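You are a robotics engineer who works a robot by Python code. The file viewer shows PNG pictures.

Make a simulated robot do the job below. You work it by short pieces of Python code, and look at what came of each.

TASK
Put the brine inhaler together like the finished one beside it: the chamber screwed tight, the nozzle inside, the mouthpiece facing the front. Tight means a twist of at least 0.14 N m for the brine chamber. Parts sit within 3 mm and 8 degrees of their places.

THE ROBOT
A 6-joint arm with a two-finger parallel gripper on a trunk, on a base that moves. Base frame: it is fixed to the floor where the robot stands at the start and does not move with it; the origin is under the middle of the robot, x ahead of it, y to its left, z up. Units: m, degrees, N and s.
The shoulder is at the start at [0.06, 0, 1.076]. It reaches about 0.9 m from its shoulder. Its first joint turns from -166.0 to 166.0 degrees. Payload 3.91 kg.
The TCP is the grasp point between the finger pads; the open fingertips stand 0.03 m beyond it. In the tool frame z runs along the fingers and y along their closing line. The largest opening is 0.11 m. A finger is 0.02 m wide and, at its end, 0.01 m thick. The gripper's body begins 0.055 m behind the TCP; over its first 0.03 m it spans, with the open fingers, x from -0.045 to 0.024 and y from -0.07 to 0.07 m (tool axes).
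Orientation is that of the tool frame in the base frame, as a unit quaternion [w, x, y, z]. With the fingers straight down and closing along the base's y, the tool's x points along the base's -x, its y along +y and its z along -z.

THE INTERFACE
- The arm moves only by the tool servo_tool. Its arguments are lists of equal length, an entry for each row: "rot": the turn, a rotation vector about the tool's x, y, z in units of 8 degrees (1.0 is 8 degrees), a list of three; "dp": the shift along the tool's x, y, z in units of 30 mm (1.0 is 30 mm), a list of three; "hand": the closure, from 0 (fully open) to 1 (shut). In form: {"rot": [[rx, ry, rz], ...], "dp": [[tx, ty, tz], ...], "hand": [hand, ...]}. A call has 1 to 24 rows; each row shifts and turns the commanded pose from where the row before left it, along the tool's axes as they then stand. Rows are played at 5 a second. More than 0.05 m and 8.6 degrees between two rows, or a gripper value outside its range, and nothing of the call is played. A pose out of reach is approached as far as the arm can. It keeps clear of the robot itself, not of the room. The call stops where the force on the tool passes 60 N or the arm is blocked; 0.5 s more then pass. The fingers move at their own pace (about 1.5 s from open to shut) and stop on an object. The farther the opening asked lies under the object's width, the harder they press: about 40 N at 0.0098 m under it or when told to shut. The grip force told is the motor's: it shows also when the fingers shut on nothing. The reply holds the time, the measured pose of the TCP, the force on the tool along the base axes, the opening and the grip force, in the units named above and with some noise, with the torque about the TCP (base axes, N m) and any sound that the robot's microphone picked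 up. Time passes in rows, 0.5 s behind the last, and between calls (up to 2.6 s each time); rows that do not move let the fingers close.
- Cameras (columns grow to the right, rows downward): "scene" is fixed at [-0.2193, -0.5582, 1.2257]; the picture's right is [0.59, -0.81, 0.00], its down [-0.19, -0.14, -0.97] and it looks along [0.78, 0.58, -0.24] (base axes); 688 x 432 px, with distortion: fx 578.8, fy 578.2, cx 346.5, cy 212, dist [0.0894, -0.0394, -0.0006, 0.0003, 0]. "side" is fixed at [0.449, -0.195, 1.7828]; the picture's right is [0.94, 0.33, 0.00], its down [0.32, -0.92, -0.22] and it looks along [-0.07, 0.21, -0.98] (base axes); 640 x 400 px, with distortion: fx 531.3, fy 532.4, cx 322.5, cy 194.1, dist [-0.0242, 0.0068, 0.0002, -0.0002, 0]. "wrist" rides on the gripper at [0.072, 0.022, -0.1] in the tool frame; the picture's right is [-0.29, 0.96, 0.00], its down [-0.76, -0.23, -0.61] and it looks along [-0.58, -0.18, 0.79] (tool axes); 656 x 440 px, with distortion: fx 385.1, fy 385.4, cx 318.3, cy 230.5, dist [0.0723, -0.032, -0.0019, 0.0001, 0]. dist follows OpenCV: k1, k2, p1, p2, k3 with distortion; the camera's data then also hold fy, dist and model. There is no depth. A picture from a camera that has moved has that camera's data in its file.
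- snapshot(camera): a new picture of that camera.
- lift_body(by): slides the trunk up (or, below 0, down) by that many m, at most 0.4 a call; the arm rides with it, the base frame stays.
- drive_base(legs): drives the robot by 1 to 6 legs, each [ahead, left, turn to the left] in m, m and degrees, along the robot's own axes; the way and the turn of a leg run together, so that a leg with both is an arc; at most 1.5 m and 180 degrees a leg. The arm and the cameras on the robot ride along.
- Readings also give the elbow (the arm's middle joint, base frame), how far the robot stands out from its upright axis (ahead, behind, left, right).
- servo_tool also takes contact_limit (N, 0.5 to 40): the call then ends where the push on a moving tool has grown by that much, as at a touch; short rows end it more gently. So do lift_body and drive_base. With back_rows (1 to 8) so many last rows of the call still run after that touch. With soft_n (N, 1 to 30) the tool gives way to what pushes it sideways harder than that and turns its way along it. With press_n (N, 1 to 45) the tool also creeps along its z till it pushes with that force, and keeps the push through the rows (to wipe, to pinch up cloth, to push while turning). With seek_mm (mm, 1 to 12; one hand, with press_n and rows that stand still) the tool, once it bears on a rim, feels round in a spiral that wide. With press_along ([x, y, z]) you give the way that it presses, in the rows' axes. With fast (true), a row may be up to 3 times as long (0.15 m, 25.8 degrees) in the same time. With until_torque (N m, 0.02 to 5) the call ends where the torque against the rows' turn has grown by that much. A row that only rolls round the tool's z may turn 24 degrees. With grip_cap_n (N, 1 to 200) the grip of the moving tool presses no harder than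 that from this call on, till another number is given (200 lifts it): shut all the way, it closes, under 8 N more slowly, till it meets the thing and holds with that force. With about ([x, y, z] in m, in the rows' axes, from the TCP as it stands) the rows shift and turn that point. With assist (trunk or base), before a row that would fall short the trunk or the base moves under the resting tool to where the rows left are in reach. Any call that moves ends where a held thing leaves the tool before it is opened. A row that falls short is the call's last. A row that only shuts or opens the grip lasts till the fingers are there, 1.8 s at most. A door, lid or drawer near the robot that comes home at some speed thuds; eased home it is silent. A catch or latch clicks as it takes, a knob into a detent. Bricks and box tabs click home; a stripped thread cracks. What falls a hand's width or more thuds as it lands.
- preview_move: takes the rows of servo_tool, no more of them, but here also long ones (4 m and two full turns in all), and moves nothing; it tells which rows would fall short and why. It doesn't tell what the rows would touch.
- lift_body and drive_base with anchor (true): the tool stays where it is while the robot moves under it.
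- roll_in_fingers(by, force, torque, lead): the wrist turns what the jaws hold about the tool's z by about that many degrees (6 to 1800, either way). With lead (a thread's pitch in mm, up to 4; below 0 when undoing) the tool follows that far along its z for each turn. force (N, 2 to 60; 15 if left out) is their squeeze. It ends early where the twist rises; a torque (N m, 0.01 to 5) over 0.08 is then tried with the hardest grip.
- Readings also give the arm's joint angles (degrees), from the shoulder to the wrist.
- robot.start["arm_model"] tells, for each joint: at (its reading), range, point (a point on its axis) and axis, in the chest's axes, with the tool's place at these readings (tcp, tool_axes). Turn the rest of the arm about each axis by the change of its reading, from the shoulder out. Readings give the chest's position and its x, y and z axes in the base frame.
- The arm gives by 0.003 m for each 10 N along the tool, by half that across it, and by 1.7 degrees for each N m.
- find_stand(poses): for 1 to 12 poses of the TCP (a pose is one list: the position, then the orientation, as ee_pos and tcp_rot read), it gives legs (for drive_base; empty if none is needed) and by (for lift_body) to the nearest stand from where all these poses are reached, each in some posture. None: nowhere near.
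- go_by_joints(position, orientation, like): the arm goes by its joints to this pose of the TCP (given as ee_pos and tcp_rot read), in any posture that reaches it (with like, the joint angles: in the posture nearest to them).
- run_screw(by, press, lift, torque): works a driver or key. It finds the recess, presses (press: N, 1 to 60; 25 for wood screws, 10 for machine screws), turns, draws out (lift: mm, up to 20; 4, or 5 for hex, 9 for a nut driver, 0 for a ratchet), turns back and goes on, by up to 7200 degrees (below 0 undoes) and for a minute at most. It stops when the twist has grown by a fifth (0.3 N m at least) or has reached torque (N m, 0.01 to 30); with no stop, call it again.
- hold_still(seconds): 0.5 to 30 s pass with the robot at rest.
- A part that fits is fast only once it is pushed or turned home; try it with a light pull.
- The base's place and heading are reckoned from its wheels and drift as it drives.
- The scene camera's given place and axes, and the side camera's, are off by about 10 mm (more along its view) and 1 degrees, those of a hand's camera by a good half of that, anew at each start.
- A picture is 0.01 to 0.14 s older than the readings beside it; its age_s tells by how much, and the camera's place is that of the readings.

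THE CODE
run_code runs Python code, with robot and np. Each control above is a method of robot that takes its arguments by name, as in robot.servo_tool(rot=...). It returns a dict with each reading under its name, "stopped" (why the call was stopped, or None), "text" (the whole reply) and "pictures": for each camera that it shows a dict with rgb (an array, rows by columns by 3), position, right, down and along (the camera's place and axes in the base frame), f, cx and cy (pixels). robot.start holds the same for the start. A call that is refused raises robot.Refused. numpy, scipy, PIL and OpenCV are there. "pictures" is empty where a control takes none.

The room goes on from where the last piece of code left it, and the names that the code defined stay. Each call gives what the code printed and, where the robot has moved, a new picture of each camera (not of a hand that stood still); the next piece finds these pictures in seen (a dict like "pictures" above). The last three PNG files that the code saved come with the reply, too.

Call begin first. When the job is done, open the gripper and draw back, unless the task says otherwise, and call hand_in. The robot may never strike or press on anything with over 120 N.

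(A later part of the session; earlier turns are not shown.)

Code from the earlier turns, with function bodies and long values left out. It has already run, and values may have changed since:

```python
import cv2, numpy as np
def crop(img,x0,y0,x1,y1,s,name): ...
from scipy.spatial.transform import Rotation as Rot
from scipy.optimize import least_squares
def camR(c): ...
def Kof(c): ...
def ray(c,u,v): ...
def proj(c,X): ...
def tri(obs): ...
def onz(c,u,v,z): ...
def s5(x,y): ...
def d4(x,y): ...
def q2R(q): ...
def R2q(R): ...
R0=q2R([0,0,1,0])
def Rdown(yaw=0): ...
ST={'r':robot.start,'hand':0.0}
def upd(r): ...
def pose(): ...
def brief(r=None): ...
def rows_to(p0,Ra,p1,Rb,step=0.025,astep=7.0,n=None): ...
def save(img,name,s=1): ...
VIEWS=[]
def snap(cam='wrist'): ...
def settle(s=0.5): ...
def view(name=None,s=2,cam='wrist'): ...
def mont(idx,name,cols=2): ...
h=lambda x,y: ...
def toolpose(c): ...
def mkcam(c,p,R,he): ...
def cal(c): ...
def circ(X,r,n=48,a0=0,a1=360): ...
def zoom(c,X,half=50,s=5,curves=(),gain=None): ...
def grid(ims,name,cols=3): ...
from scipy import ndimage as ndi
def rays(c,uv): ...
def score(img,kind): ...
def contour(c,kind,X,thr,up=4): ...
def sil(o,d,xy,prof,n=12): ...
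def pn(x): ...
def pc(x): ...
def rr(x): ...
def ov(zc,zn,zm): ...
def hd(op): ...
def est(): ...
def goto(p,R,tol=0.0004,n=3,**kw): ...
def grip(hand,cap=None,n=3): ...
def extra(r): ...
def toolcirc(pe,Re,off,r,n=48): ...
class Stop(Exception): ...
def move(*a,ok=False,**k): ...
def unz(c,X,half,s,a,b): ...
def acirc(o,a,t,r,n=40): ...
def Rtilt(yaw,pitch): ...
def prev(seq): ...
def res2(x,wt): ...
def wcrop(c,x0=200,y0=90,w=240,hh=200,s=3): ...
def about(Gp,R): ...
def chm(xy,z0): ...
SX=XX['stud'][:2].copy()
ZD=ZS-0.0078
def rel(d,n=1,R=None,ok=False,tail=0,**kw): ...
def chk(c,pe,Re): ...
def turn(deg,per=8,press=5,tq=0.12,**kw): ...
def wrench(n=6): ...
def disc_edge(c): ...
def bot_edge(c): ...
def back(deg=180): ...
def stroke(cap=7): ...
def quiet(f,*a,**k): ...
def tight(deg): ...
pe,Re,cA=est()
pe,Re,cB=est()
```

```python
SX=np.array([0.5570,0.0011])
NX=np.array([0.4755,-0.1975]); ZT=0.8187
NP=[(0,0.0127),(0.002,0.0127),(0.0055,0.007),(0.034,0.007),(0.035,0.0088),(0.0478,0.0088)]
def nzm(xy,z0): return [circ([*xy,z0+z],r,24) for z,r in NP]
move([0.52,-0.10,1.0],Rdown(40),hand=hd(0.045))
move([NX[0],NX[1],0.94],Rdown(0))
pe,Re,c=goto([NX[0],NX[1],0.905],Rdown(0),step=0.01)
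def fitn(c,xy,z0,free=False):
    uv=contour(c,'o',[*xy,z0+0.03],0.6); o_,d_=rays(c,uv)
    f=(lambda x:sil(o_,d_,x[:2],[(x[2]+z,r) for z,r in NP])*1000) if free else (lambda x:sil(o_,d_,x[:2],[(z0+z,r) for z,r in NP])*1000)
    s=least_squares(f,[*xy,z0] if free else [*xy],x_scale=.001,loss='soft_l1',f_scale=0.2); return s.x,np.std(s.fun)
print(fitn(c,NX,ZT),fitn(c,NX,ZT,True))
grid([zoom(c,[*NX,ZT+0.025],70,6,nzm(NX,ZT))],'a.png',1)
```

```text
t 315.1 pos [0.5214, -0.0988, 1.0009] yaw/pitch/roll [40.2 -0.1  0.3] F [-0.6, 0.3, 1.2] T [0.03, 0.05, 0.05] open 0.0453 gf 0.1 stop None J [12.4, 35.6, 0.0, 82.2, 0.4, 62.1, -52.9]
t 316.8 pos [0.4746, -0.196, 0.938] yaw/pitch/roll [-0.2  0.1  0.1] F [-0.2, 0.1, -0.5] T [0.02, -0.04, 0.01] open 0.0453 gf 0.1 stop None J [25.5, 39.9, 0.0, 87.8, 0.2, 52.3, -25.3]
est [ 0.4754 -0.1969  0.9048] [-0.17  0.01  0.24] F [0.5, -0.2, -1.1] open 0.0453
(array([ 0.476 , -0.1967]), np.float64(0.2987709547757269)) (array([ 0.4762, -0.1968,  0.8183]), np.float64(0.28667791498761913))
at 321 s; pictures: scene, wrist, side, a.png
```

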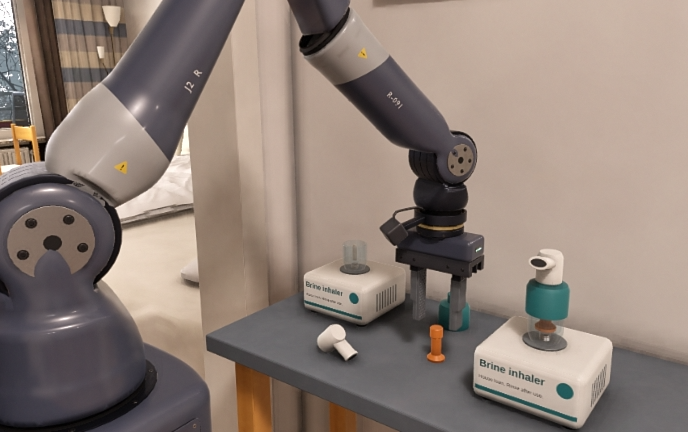

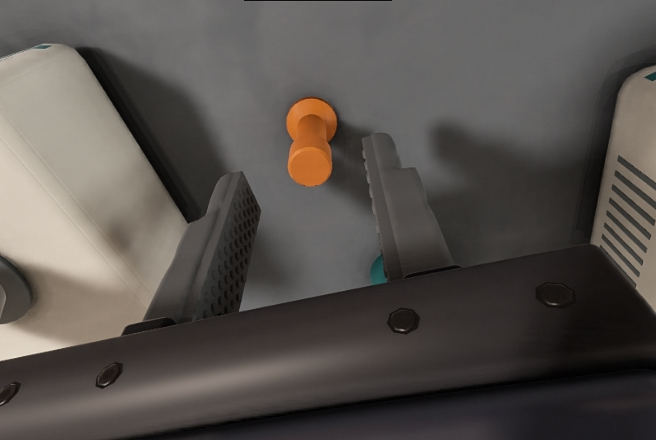

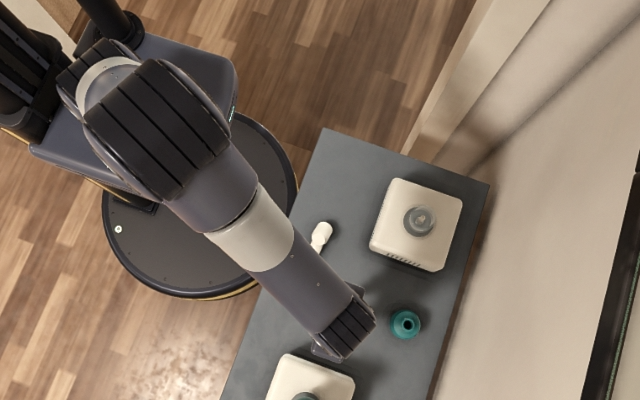

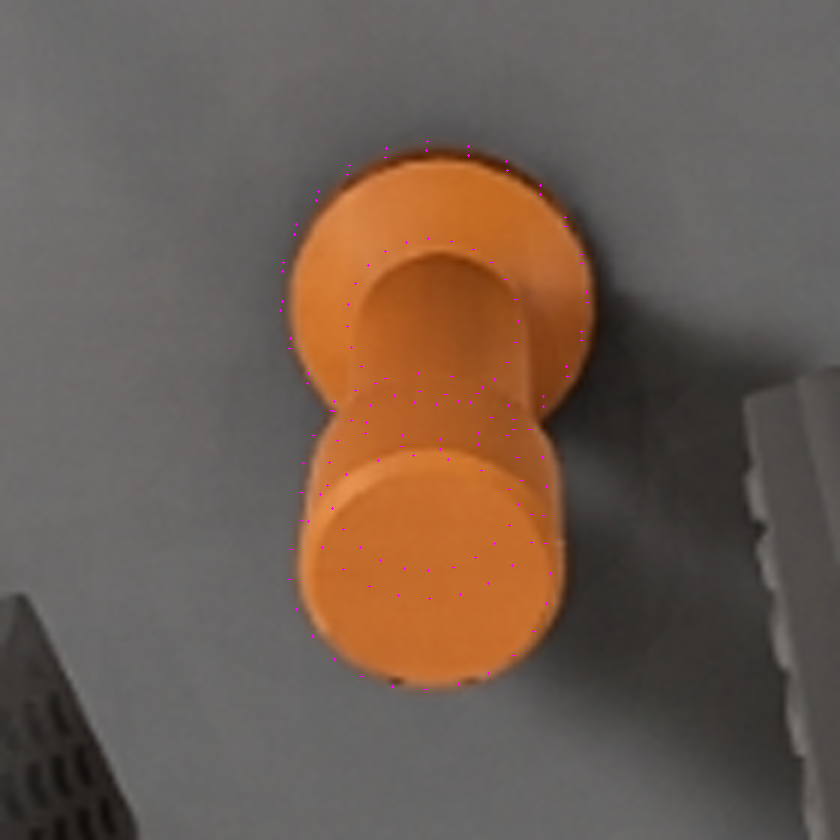

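```python
NX=np.array([0.4758,-0.1970])
move([NX[0],NX[1],0.8828],Rdown(0),step=0.008,contact_limit=4)
for k in range(3):
    settle(); pe,Re,c=est(); xy,sd=fitn(c,NX,ZT); d=Re.inv().apply(np.r_[xy,ZT+0.041]-pe); print(pe,(Re*R0.inv()).as_euler('zyx',degrees=True).round(2),'head in tool',d,sd)
    if np.hypot(*d[:2])<0.0007 and abs(d[2]-0.023)<0.0012: break
    if k<2: rel(Re.apply([d[0],d[1],d[2]-0.023]))
grip(1.0,20,8)
settle(); pg,Rg,c=est(); print(pg,fitn(c,NX,ZT))
grid([zoom(c,[*NX,ZT+0.025],70,6,nzm(pg[:2],ZT))],'a.png',1)
```

```text
t 321.9 pos [0.476, -0.1998, 0.8818] yaw/pitch/roll [-0.2 -0.   0.2] F [0.2, -0.9, -0.1] T [0.0, -0.04, -0.01] open 0.0453 gf 0.0 stop None J [25.8, 46.7, 0.0, 88.4, 0.5, 45.0, -25.9]
[ 0.4756 -0.1995  0.8833] [-0.19 -0.03  0.3 ] head in tool [-0.0004  0.0015  0.0237] 0.3601785761361064
t 323.0 pos [0.4771, -0.1981, 0.8832] yaw/pitch/roll [-0.2 -0.   0.2] F [-0.3, -0.1, 0.0] T [-0.01, 0.01, 0.0] open 0.0453 gf 0.0 stop None J [25.5, 46.7, 0.0, 88.4, 0.4, 44.9, -25.7]
[ 0.477  -0.198   0.8833] [-0.2  -0.03  0.23] head in tool [ 0.0003 -0.0004  0.0236] 0.3051947413004567
t 326.6 pos [0.4768, -0.198, 0.8835] yaw/pitch/roll [0.  0.  0.1] F [-0.8, -0.2, 1.2] T [0.02, -0.01, 0.01] open 0.0167 gf 17.6 stop None J [25.4, 46.6, 0.0, 88.5, 0.1, 44.7, -25.4]
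  > mean force: [0.15, 0.3, 0.88]
[ 0.4764 -0.1978  0.8836] (array([ 0.4757, -0.1989]), np.float64(1.0597737848738489))
at 327 s; pictures: scene, wrist, side, a.png
```

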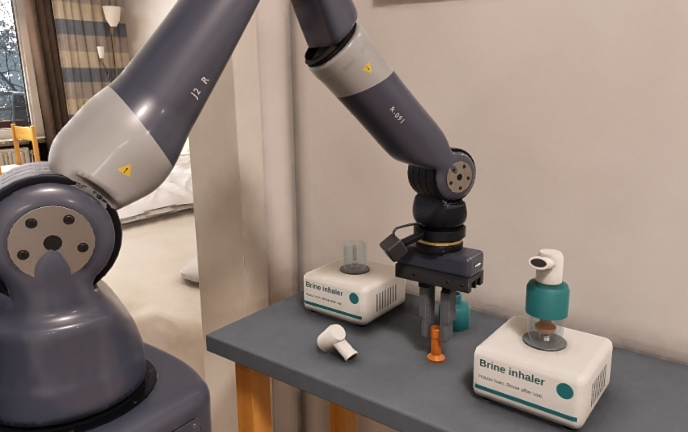

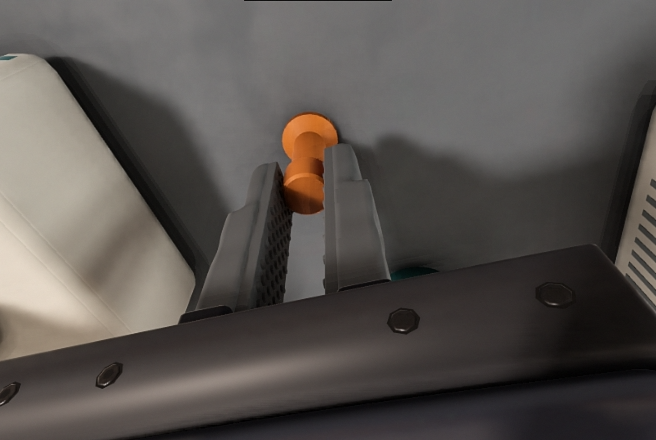

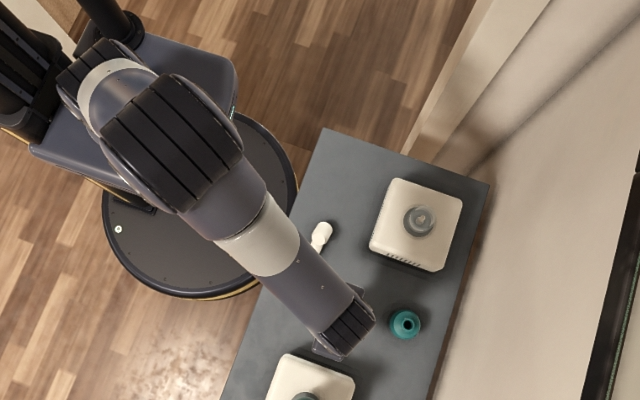

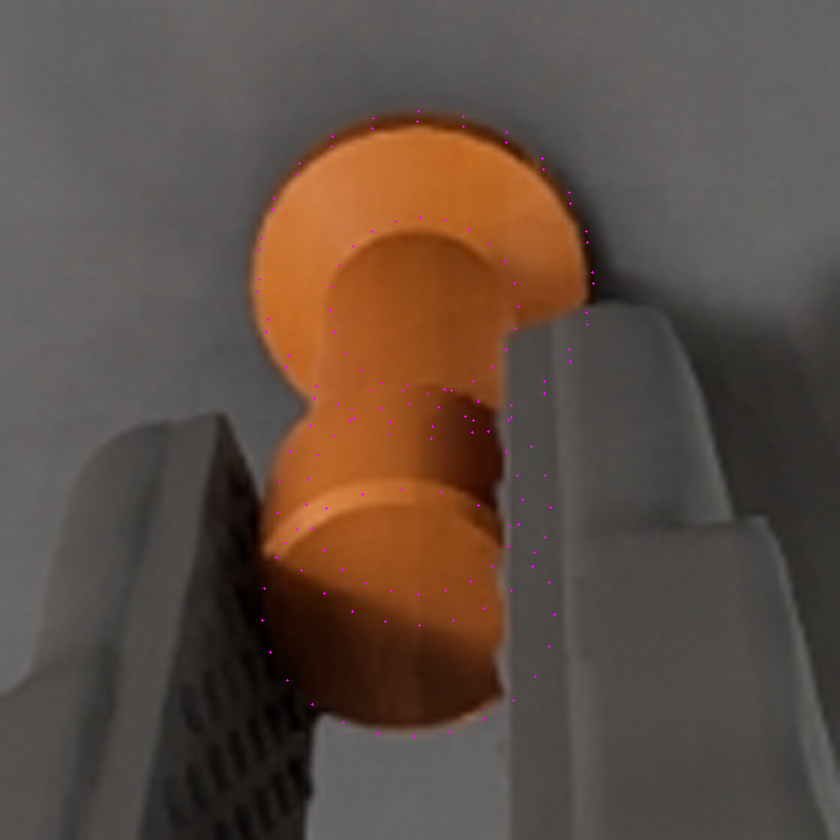

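```python
HN=pg[2]-ZT; c1=c
move(pg+[0,0,0.006],Rdown(0),step=0.003); settle(2); c2=view()
move([0.52,-0.105,0.892],Rdown(0),step=0.008)
move([0.53,-0.09,0.965],Rdown(0),step=0.008)
move([0.545,-0.05,0.975],Rdown(0),step=0.008)
move([0.548,-0.042,1.007],Rdown(0),step=0.008)
move([SX[0],SX[1],1.007],Rdown(0),step=0.006)
pe,Re,c=goto([SX[0],SX[1],ZD+0.042+HN+0.005],Rdown(0),step=0.004)
grid([wcrop(c1,230,90,160,140,3),wcrop(c2,230,90,160,140,3),wcrop(c,230,90,160,140,3)],'b.png',3)
grid([zoom(c,[*SX,0.925],70,7,chm(SX,ZD)+[circ([*SX,ZD],0.026),toolcirc(pe,Re,[0,0,HN],0.0127,24)],gain=1.3)],'a.png',1)
```

```text
t 328.0 pos [0.4751, -0.1962, 0.8883] yaw/pitch/roll [0.  0.  0.1] F [0.1, -0.5, -0.8] T [0.04, -0.02, 0.01] open 0.0167 gf 17.9 stop None J [25.3, 45.8, 0.0, 88.7, 0.0, 45.4, -25.3]
t 332.9 pos [0.5192, -0.1075, 0.8926] yaw/pitch/roll [ 0.   0.1 -0. ] F [-0.1, -1.2, 0.0] T [-0.02, 0.0, 0.01] open 0.0167 gf 18.0 stop None J [13.0, 46.6, 0.0, 86.2, -0.1, 47.2, -12.9]
t 335.4 pos [0.53, -0.087, 0.9644] yaw/pitch/roll [-0.   0.1  0.1] F [0.2, -0.5, 0.5] T [0.0, 0.02, -0.01] open 0.0167 gf 17.7 stop None J [10.5, 39.8, 0.0, 82.5, 0.0, 57.6, -10.5]
t 336.8 pos [0.5444, -0.0488, 0.9744] yaw/pitch/roll [-0.1 -0.3 -0.3] F [-0.2, 0.5, 0.3] T [-0.01, -0.03, -0.04] open 0.0167 gf 18.1 stop None J [5.7, 39.9, 0.0, 80.2, -0.5, 59.5, -5.3]
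t 338.3 pos [0.5493, -0.0423, 1.0069] yaw/pitch/roll [-0.1  0.  -0. ] F [-0.3, -0.2, -0.2] T [-0.01, 0.04, 0.0] open 0.0167 gf 17.3 stop None J [5.0, 37.7, 0.0, 77.3, -0.1, 65.0, -4.9]
t 340.2 pos [0.5588, -0.0001, 1.0071] yaw/pitch/roll [-0.1  0.  -0. ] F [0.0, 0.4, 0.2] T [0.01, -0.01, 0.01] open 0.0167 gf 17.6 stop None J [0.0, 38.5, 0.0, 75.9, -0.1, 65.5, 0.1]
est [ 0.557  -0.0001  1.0022] [-0.09  0.59  0.13] F [-0.1, 0.0, -1.0] open 0.0167
at 344 s; pictures: scene, wrist, side, b.png, a.png
```

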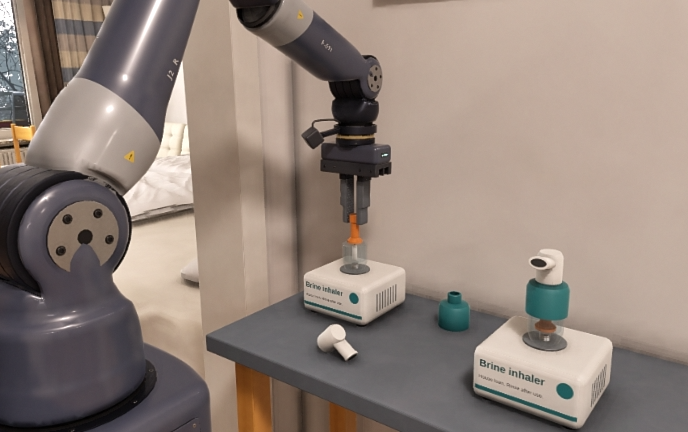

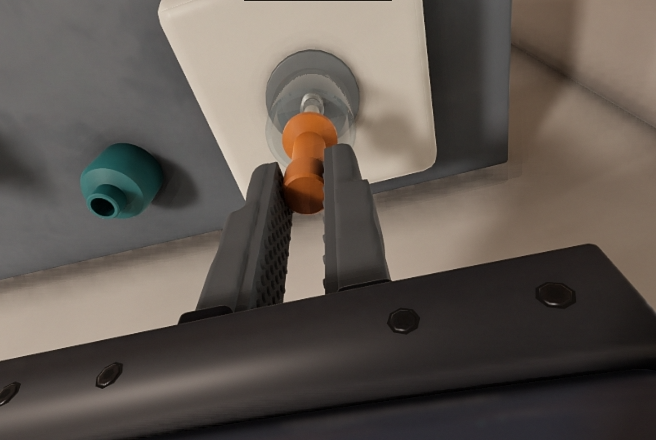

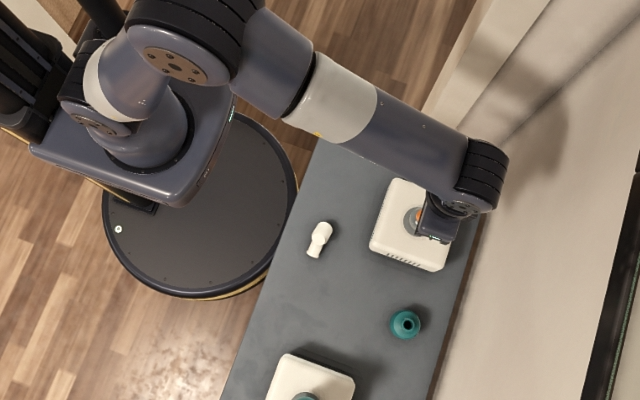

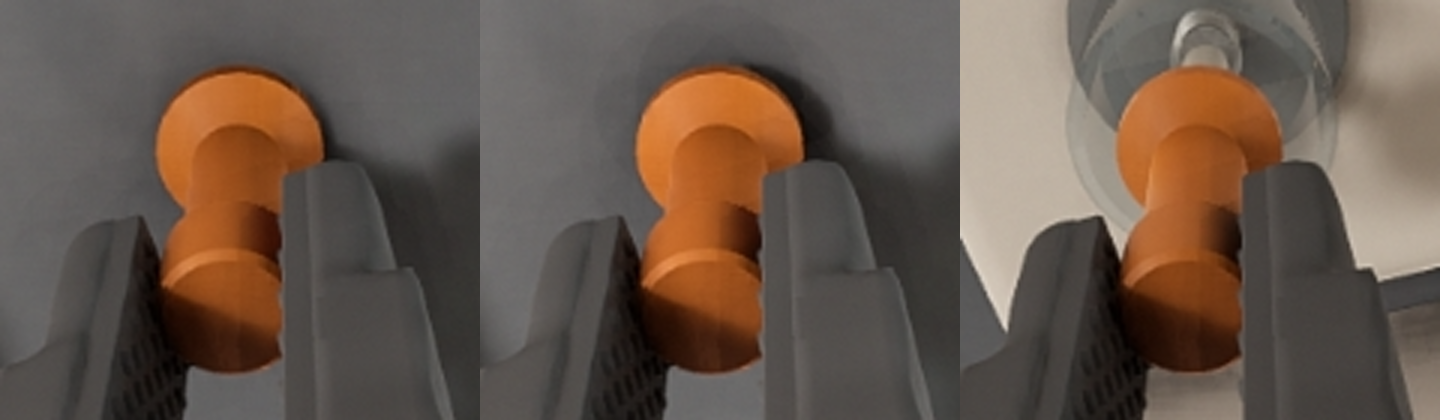

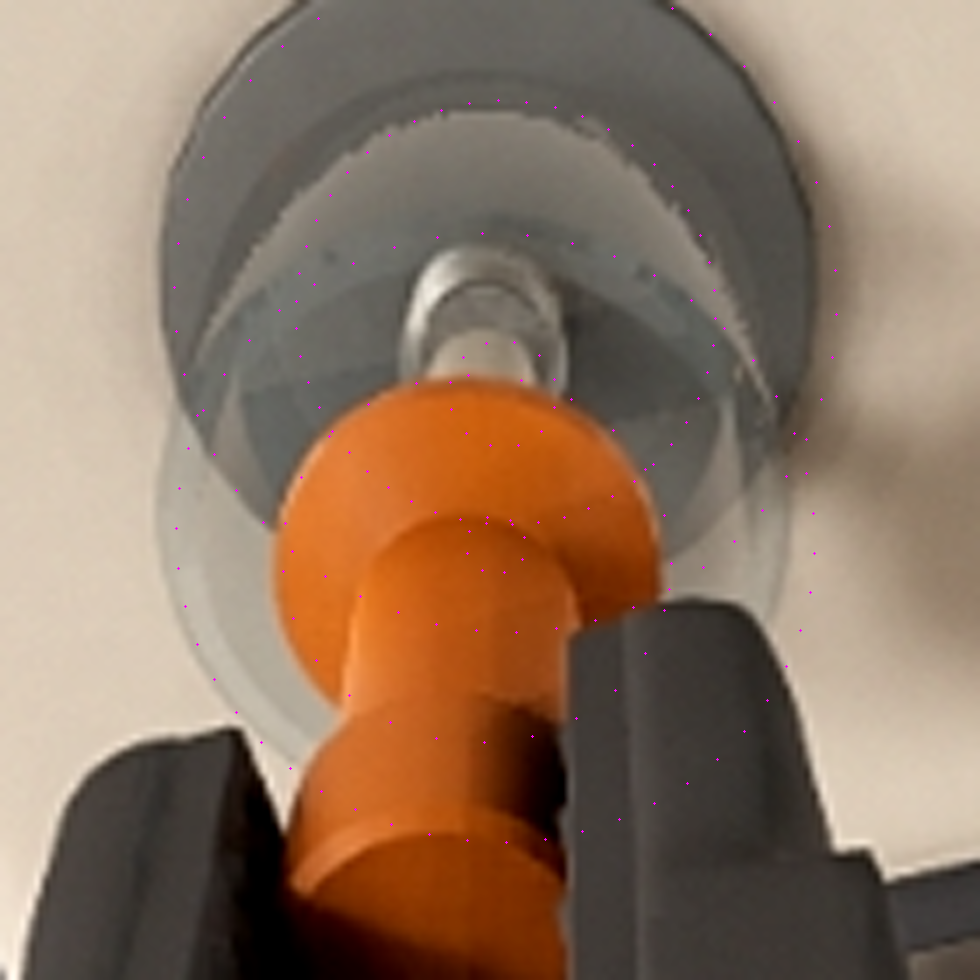

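```python
AM=robot.start['arm_model']
def fk(J):
    R=Rot.identity(); t=np.zeros(3)
    for a0,a,p,axs in zip(AM['at'],J,AM['point'],AM['axis']):
        axs=np.array(axs,float)
        if np.linalg.norm(axs)<.5: continue
        Ri=Rot.from_rotvec(axs/np.linalg.norm(axs)*np.radians(a-a0)); p=np.array(p)
        t=t+R.apply(p-Ri.apply(p)); R=R*Ri
    return R.apply(AM['tcp'])+t, R*Rot.from_matrix(np.array(AM['tool_axes']).T)
D_=[]
for c in VIEWS:
    if 'r' in c:
        p,R=fk(c['r']['joint angles']); p1,R1,p2,R2=toolpose(c); D_.append(np.r_[p+[0,0,1.0752]-p1,p+[0,0,1.0752]-p2,np.degrees((R*R1.inv()).as_rotvec()),np.degrees((R*R2.inv()).as_rotvec())])
D_=np.array(D_); print(D_.mean(0),D_.std(0))
brief(); print((fk(ST['r']['joint angles'])[1]*R0.inv()).as_euler('zyx',degrees=True))
def edgefit(c,X,r,sign,a_ranges=((0,360),),w=4,n=60,it=3,freez=False):
    X=np.array(X,float); g=c['rgb'].astype(np.float32).mean(2)
    for _ in range(it):
        an=np.concatenate([np.radians(np.linspace(a,b,int(n*(b-a)/360)+2)) for a,b in a_ranges]); u=np.c_[np.cos(an),np.sin(an),0*an]
        p0=proj(c,X+r*u); t=proj(c,X+r*np.c_[np.cos(an+.01),np.sin(an+.01),0*an])-p0; t/=np.linalg.norm(t,axis=1)[:,None]; nn=np.c_[t[:,1],-t[:,0]]
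        nn*=np.sign(((proj(c,X+1.1*r*u)-p0)*nn).sum(1))[:,None]
        s=np.arange(-w,w+.01,.25); pts=p0[:,None]+nn[:,None]*s[None,:,None]
        v=ndi.map_coordinates(g,[pts[...,1],pts[...,0]],order=3); d=sign*np.gradient(v,axis=1); k=d.argmax(1)
        uv=pts[np.arange(len(k)),k]; o_,d_=rays(c,uv)
        def f(x):
            z=x[2] if freez else X[2]; q=o_+d_*((z-o_[2])/d_[:,2])[:,None]; return (np.hypot(q[:,0]-x[0],q[:,1]-x[1])-r)*1000
        so=least_squares(f,X if freez else X[:2],x_scale=.001,loss='cauchy',f_scale=0.2); X[:len(so.x)]=so.x
    return X,np.median(np.abs(so.fun))
```

```text
[-0.0009 -0.0002  0.0001 -0.0014 -0.0001 -0.0002 -0.0033 -0.051  -0.0046
  0.0095 -0.0561 -0.0318] [0.0006 0.0007 0.0006 0.0007 0.0007 0.0006 0.0747 0.0729 0.0928 0.0563
 0.0651 0.0818]
t 343.7 pos [0.5569, -0.0008, 1.0021] yaw/pitch/roll [-0.1  0.6  0.1] F [-0.1, 0.0, -1.0] T [0.02, -0.01, 0.01] open 0.0167 gf 17.9 stop None J [0.1, 39.1, 0.0, 75.8, 0.2, 65.5, -0.1]
[-0.0785  0.3935  0.1678]
at 344 s; pictures: none, as the robot has not moved
```

```python
def nozfoot(c,pe,Re):
    X=pe+Re.apply([0,0,HN]); uv=contour(c,'o',X+[0,0,0.02],0.6); u0,v0=proj(c,X)[0]; uv=uv[uv[:,1]<v0+2]
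    o_,d_=rays(c,uv); s=least_squares(lambda x:sil(o_,d_,x,[(X[2]+z,r) for z,r in NP[:3]])*1000,X[:2],x_scale=.001,loss='soft_l1',f_scale=0.2); return s.x
def level(R,about=None):
    pe,Re=pose(); rv=np.degrees((Re.inv()*R).as_rotvec())/8; kw={} if about is None else {'about':list(about)}
    upd(robot.servo_tool(rot=[rv.tolist(),[0,0,0]],dp=[[0,0,0]]*2,hand=[ST['hand']]*2,**kw))
level(Rdown(0))
for k in range(5):
    settle(); pe,Re,c=est(); X,q=edgefit(c,[*SX,ZD-0.0005],0.026,+1,((100,260),),w=6); nf=nozfoot(c,pe,Re); d=X[:2]-nf
    print(pe,(Re*R0.inv()).as_euler('zyx',degrees=True).round(2),'disc',X,q,'foot',nf,'d',d)
    if np.hypot(*d)<0.0004: break
    rel([*(d*0.8),0])
grid([zoom(c,[*SX,0.92],80,6,chm(X[:2],ZD)+[circ(X,0.026),circ([*nf,pe[2]-HN],0.0127,24)],gain=1.3)],'a.png',1)
```

```text
[0.5574 0.0003 1.0022] [-0.13 -0.15  0.02] disc [0.5564 0.0004 0.8905] 0.057698685658261195 foot [ 0.5577 -0.0002] d [-0.0013  0.0007]
t 345.0 pos [0.5574, 0.0007, 1.0017] yaw/pitch/roll [-0.1 -0.1 -0.1] F [-0.8, -0.1, 0.1] T [-0.03, 0.0, 0.0] open 0.0167 gf 17.6 stop None J [0.0, 38.7, 0.0, 76.5, 0.1, 64.5, 0.1]
[0.5571 0.0004 1.0017] [-0.09 -0.11 -0.06] disc [ 0.5564 -0.0001  0.8905] 0.0926132914493543 foot [ 0.5574 -0.0002] d [-0.001   0.0002]
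t 346.0 pos [0.5557, 0.0021, 1.0031] yaw/pitch/roll [-0.1 -0.1 -0.1] F [-0.8, 0.5, 0.1] T [-0.01, 0.0, 0.0] open 0.0167 gf 18.2 stop None J [-0.1, 38.6, 0.0, 76.6, 0.1, 64.5, 0.2]
[0.5565 0.002  1.0032] [-0.11 -0.15 -0.06] disc [0.5567 0.0007 0.8905] 0.015549157797957111 foot [0.5568 0.0014] d [-0.0002 -0.0007]
t 346.9 pos [0.5563, 0.0015, 1.0017] yaw/pitch/roll [-0.1 -0.1 -0.1] F [-1.3, -0.3, 0.3] T [0.02, -0.02, 0.0] open 0.0167 gf 17.5 stop None J [-0.1, 38.7, 0.0, 76.7, 0.1, 64.4, 0.2]
[0.5566 0.0019 1.0024] [-0.06 -0.09 -0.05] disc [0.5566 0.0008 0.8905] 0.05639914333851852 foot [0.5569 0.0013] d [-0.0003 -0.0005]
t 347.8 pos [0.5566, 0.0012, 1.0012] yaw/pitch/roll [-0.1 -0.1 -0. ] F [-0.2, -0.1, -0.1] T [0.03, -0.01, 0.02] open 0.0167 gf 17.7 stop None J [0.0, 38.6, 0.0, 76.8, 0.1, 64.4, 0.1]
[0.5565 0.0009 1.0019] [-0.09 -0.16 -0.04] disc [0.5572 0.0007 0.8905] 0.058545239846654815 foot [0.5568 0.0004] d [0.0004 0.0004]
t 348.6 pos [0.5566, 0.0012, 1.0011] yaw/pitch/roll [-0.1 -0.1 -0.1] F [-0.5, 0.0, 0.3] T [-0.02, 0.02, -0.03] open 0.0167 gf 16.7 stop None J [0.0, 38.6, 0.0, 76.8, 0.1, 64.4, 0.1]
at 349 s; pictures: scene, wrist, side, a.png
```

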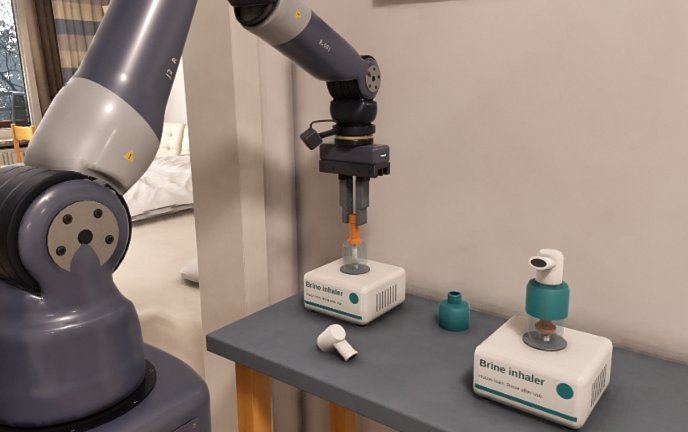

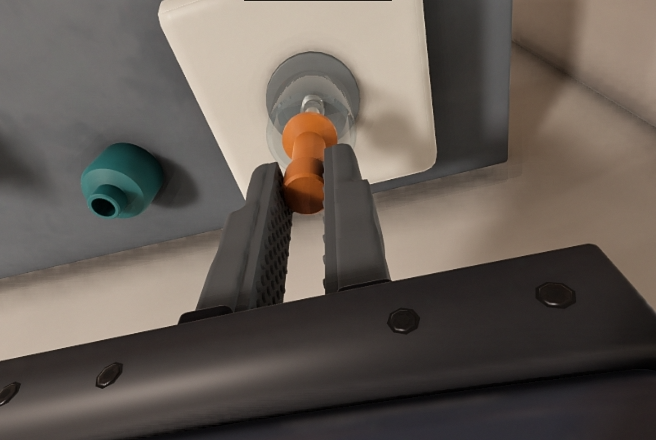

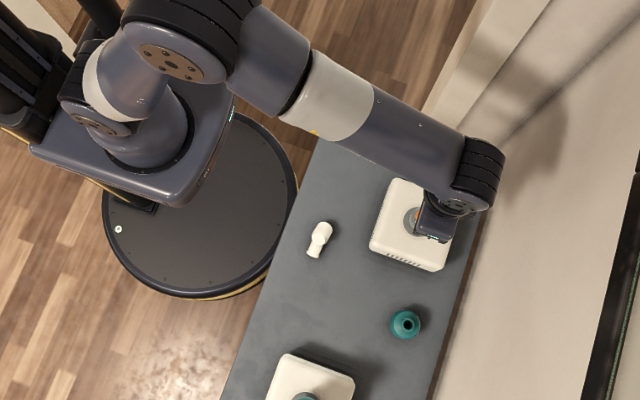

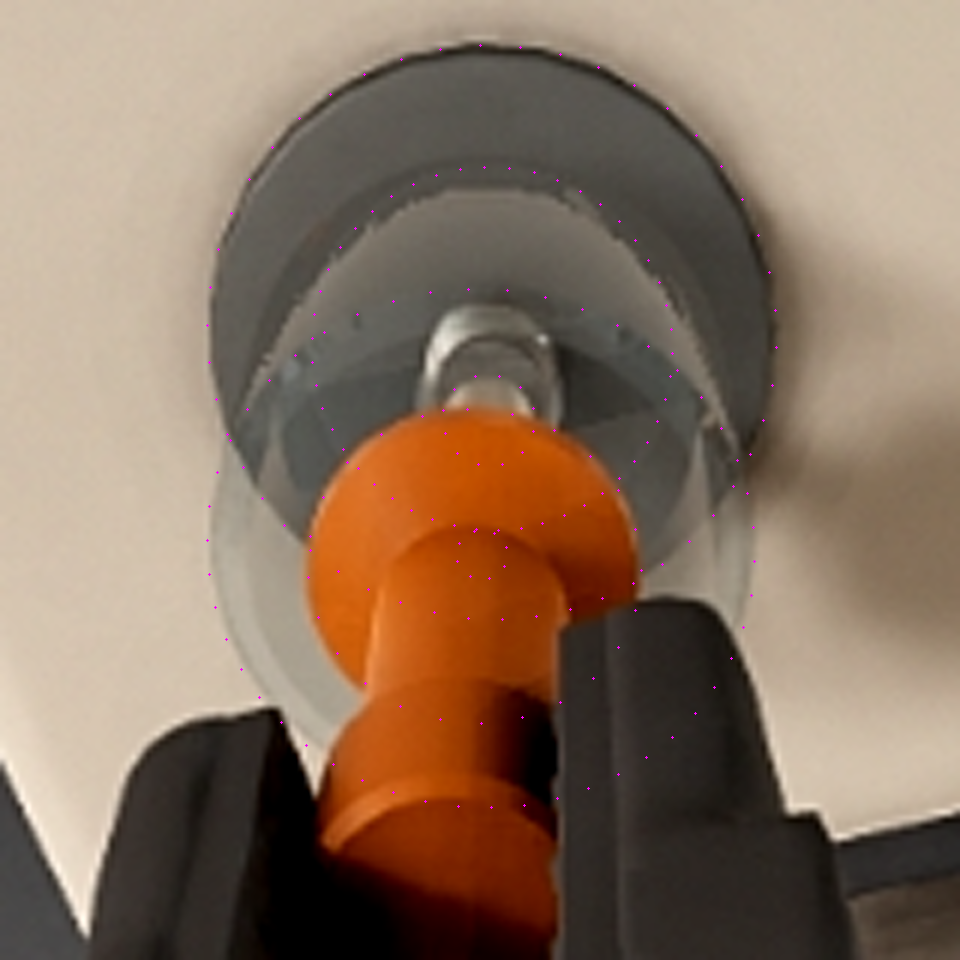

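```python
r=rel([0,0,-0.034],n=24,R=Rdown(0),contact_limit=3,ok=True)
settle(); extra(ST['r']); pe,Re,c=est(); print(pe,'foot over disc',pe[2]-HN-ZD)
grid([zoom(c,[*SX,0.92],80,6,chm(SX,ZD)+[circ([*SX,ZD],0.026)],gain=1.3)],'a.png',1)
```

```text
t 352.1 pos [0.5558, 0.0003, 0.9856] yaw/pitch/roll [-0.1 -0.6  0.1] F [0.5, 0.5, -0.5] T [0.04, -0.05, 0.04] open 0.0167 gf 17.8 stop stopped in row 15: the force on the tool changed by as much as was asked; the commanded pose now lies on the row's line, as far along as the tool got J [0.1, 39.9, 0.0, 78.0, 0.3, 61.5, -0.1]
  > stopped in row 15: the force on the tool changed by as much as was asked; the commanded pose now lies on the row's line, as far along as the tool got
  > mean force: [2.14, 0.43, -0.49]
[0.5562 0.0006 0.9844] foot over disc 0.02850203420995323
at 353 s; pictures: scene, wrist, side, a.png
```

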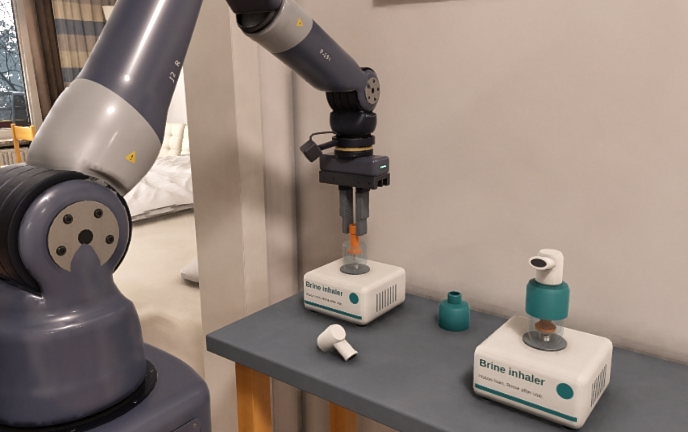

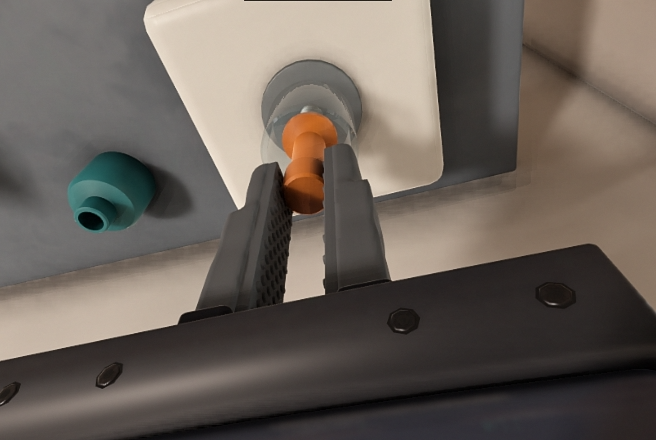

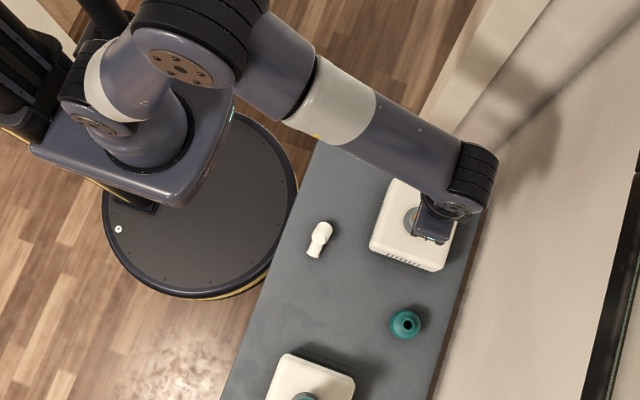

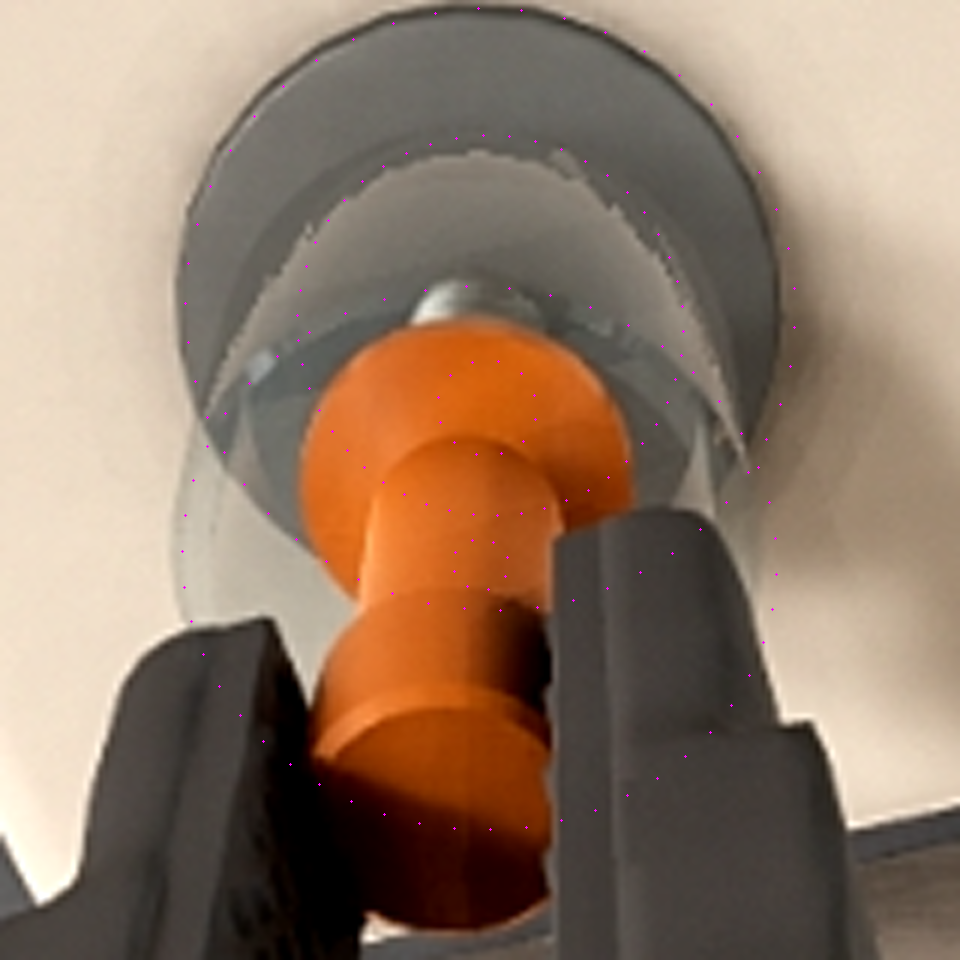

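```python
level(Rot.from_euler('y',-0.15,degrees=True)*Rdown(0),about=[0,0,HN-0.005]); brief(); extra(ST['r'])
r=rel([0,0,-0.016],n=16,R=Rdown(0),contact_limit=5,ok=True)
settle(); extra(ST['r']); pe,Re,c=est(); print(pe,'foot over disc',pe[2]-HN-ZD)
grid([zoom(c,[*SX,0.92],80,6,chm(SX,ZD)+[circ([*SX,ZD],0.026)],gain=1.3)],'a.png',1)
```

```text
t 353.0 pos [0.5562, 0.0004, 0.986] yaw/pitch/roll [0.3 0.1 0.1] F [1.6, 0.9, -0.7] T [0.08, -0.15, -0.01] open 0.0167 gf 17.3 stop None J [0.0, 40.2, 0.0, 77.5, 0.2, 62.3, -0.5]
t 356.4 pos [0.5555, 0.0008, 0.9713] yaw/pitch/roll [ 0.3  0.2 -0.1] F [0.1, 0.1, 3.4] T [-0.01, -0.03, 0.0] open 0.0167 gf 17.3 stop None J [-0.1, 41.6, 0.0, 78.0, -0.1, 60.6, -0.2]
  > mean force: [0.04, -0.31, 3.12]
[0.5564 0.0011 0.971 ] foot over disc 0.015108371723731362
at 357 s; pictures: scene, wrist, side, a.png
```

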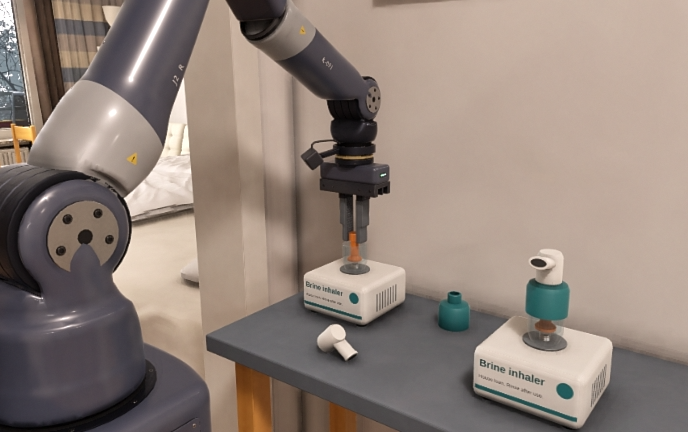

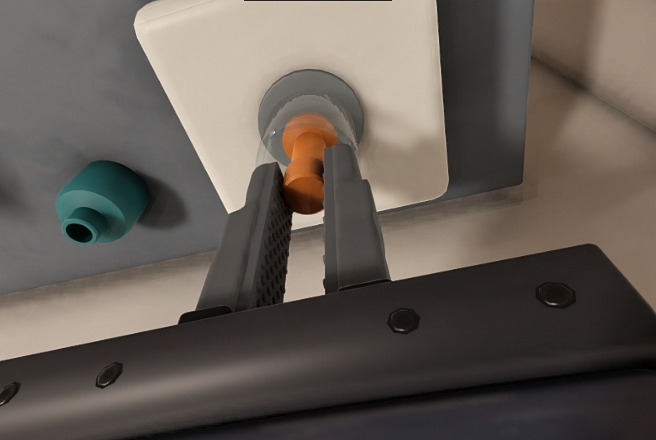

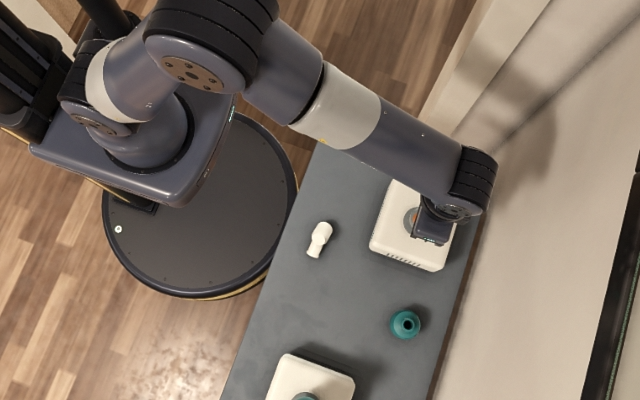

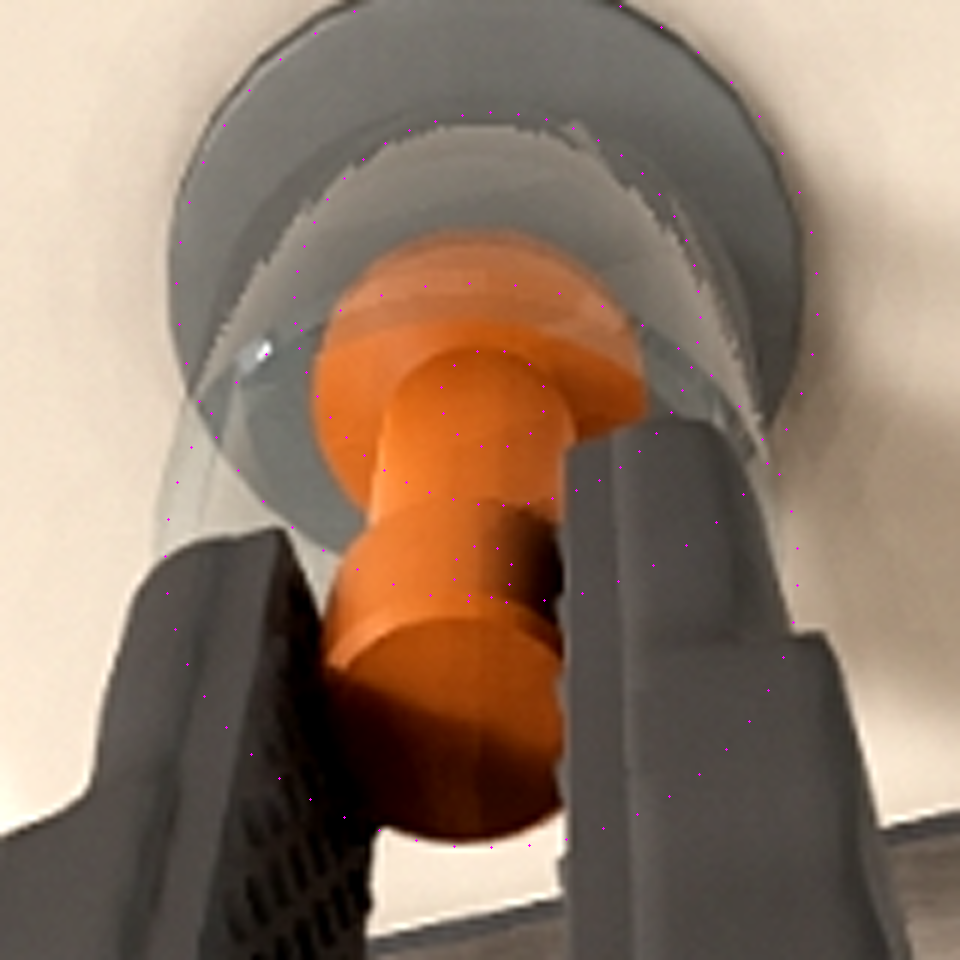

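```python
e0=edgefit(c,[*SX,ZD-0.0005],0.026,+1,((100,260),),w=6)[0]
r=upd(robot.servo_tool(rot=[[0,0,0]]*8,dp=[[0,0,0]]*8,hand=[1]*8,press_n=8)); brief(); extra(r)
pe,Re,c2=est(); print(pe,'foot over disc',pe[2]-HN-ZD)
grid([wcrop(c,230,60,160,170,4),wcrop(c2,230,60,160,170,4)],'b.png',2)
rel([0,0,0.002],tail=2,R=Rdown(0))
grip(hd(0.05),None,3)
rel([0,0,0.04],n=5,R=Rdown(0))
move([0.535,0.0,1.01],Rdown(0),hand=hd(0.07)); settle(); pe,Re,c=est()
print(fitn(c,SX,ZD+0.015,True))
grid([zoom(c,[*SX,0.925],80,6,nzm(SX,ZD+0.015)+[circ([*SX,ZD],0.026)],gain=1.3)],'a.png',1)
```

```text
t 358.7 pos [0.5555, 0.0008, 0.9713] yaw/pitch/roll [ 0.3  0.2 -0.1] F [0.2, -0.2, 7.7] T [-0.05, 0.0, 0.01] open 0.0167 gf 18.0 stop None J [-0.1, 41.6, 0.0, 77.9, -0.1, 60.6, -0.2]
  > mean force: [0.14, -0.64, 7.69]
[0.5564 0.0011 0.971 ] foot over disc 0.015076770982644372
t 359.4 pos [0.5556, 0.0007, 0.9713] yaw/pitch/roll [ 0.3  0.2 -0. ] F [0.7, 0.3, 1.5] T [0.03, -0.04, -0.04] open 0.0167 gf 17.9 stop None J [-0.1, 41.5, 0.0, 77.9, 0.0, 60.7, -0.3]
  > mean force: [-0.28, 0.66, 2.12]
t 360.6 pos [0.5563, 0.0024, 0.9692] yaw/pitch/roll [ 0.3  0.3 -0. ] F [0.4, 0.6, 0.2] T [0.0, -0.02, 0.01] open 0.0502 gf 0.0 stop None J [-0.1, 41.6, 0.0, 78.1, 0.0, 60.5, -0.3]
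  > mean force: [-0.26, 0.0, 0.54]
t 362.0 pos [0.5556, 0.0025, 1.0105] yaw/pitch/roll [ 0.3  0.2 -0. ] F [0.2, 0.0, 0.1] T [0.0, 0.01, -0.01] open 0.0502 gf 0.1 stop None J [-0.2, 38.3, 0.0, 75.8, 0.0, 66.1, -0.2]
t 362.8 pos [0.5355, -0.0002, 1.0095] yaw/pitch/roll [-0.1 -0.   0.2] F [-0.2, 0.3, -0.3] T [-0.01, -0.03, 0.02] open 0.0698 gf 0.0 stop None J [0.3, 35.3, 0.0, 81.0, 0.3, 63.6, -0.3]
(array([0.5607, 0.    , 0.8998]), np.float64(0.2174320400844143))
at 363 s; pictures: scene, wrist, side, b.png, a.png
```

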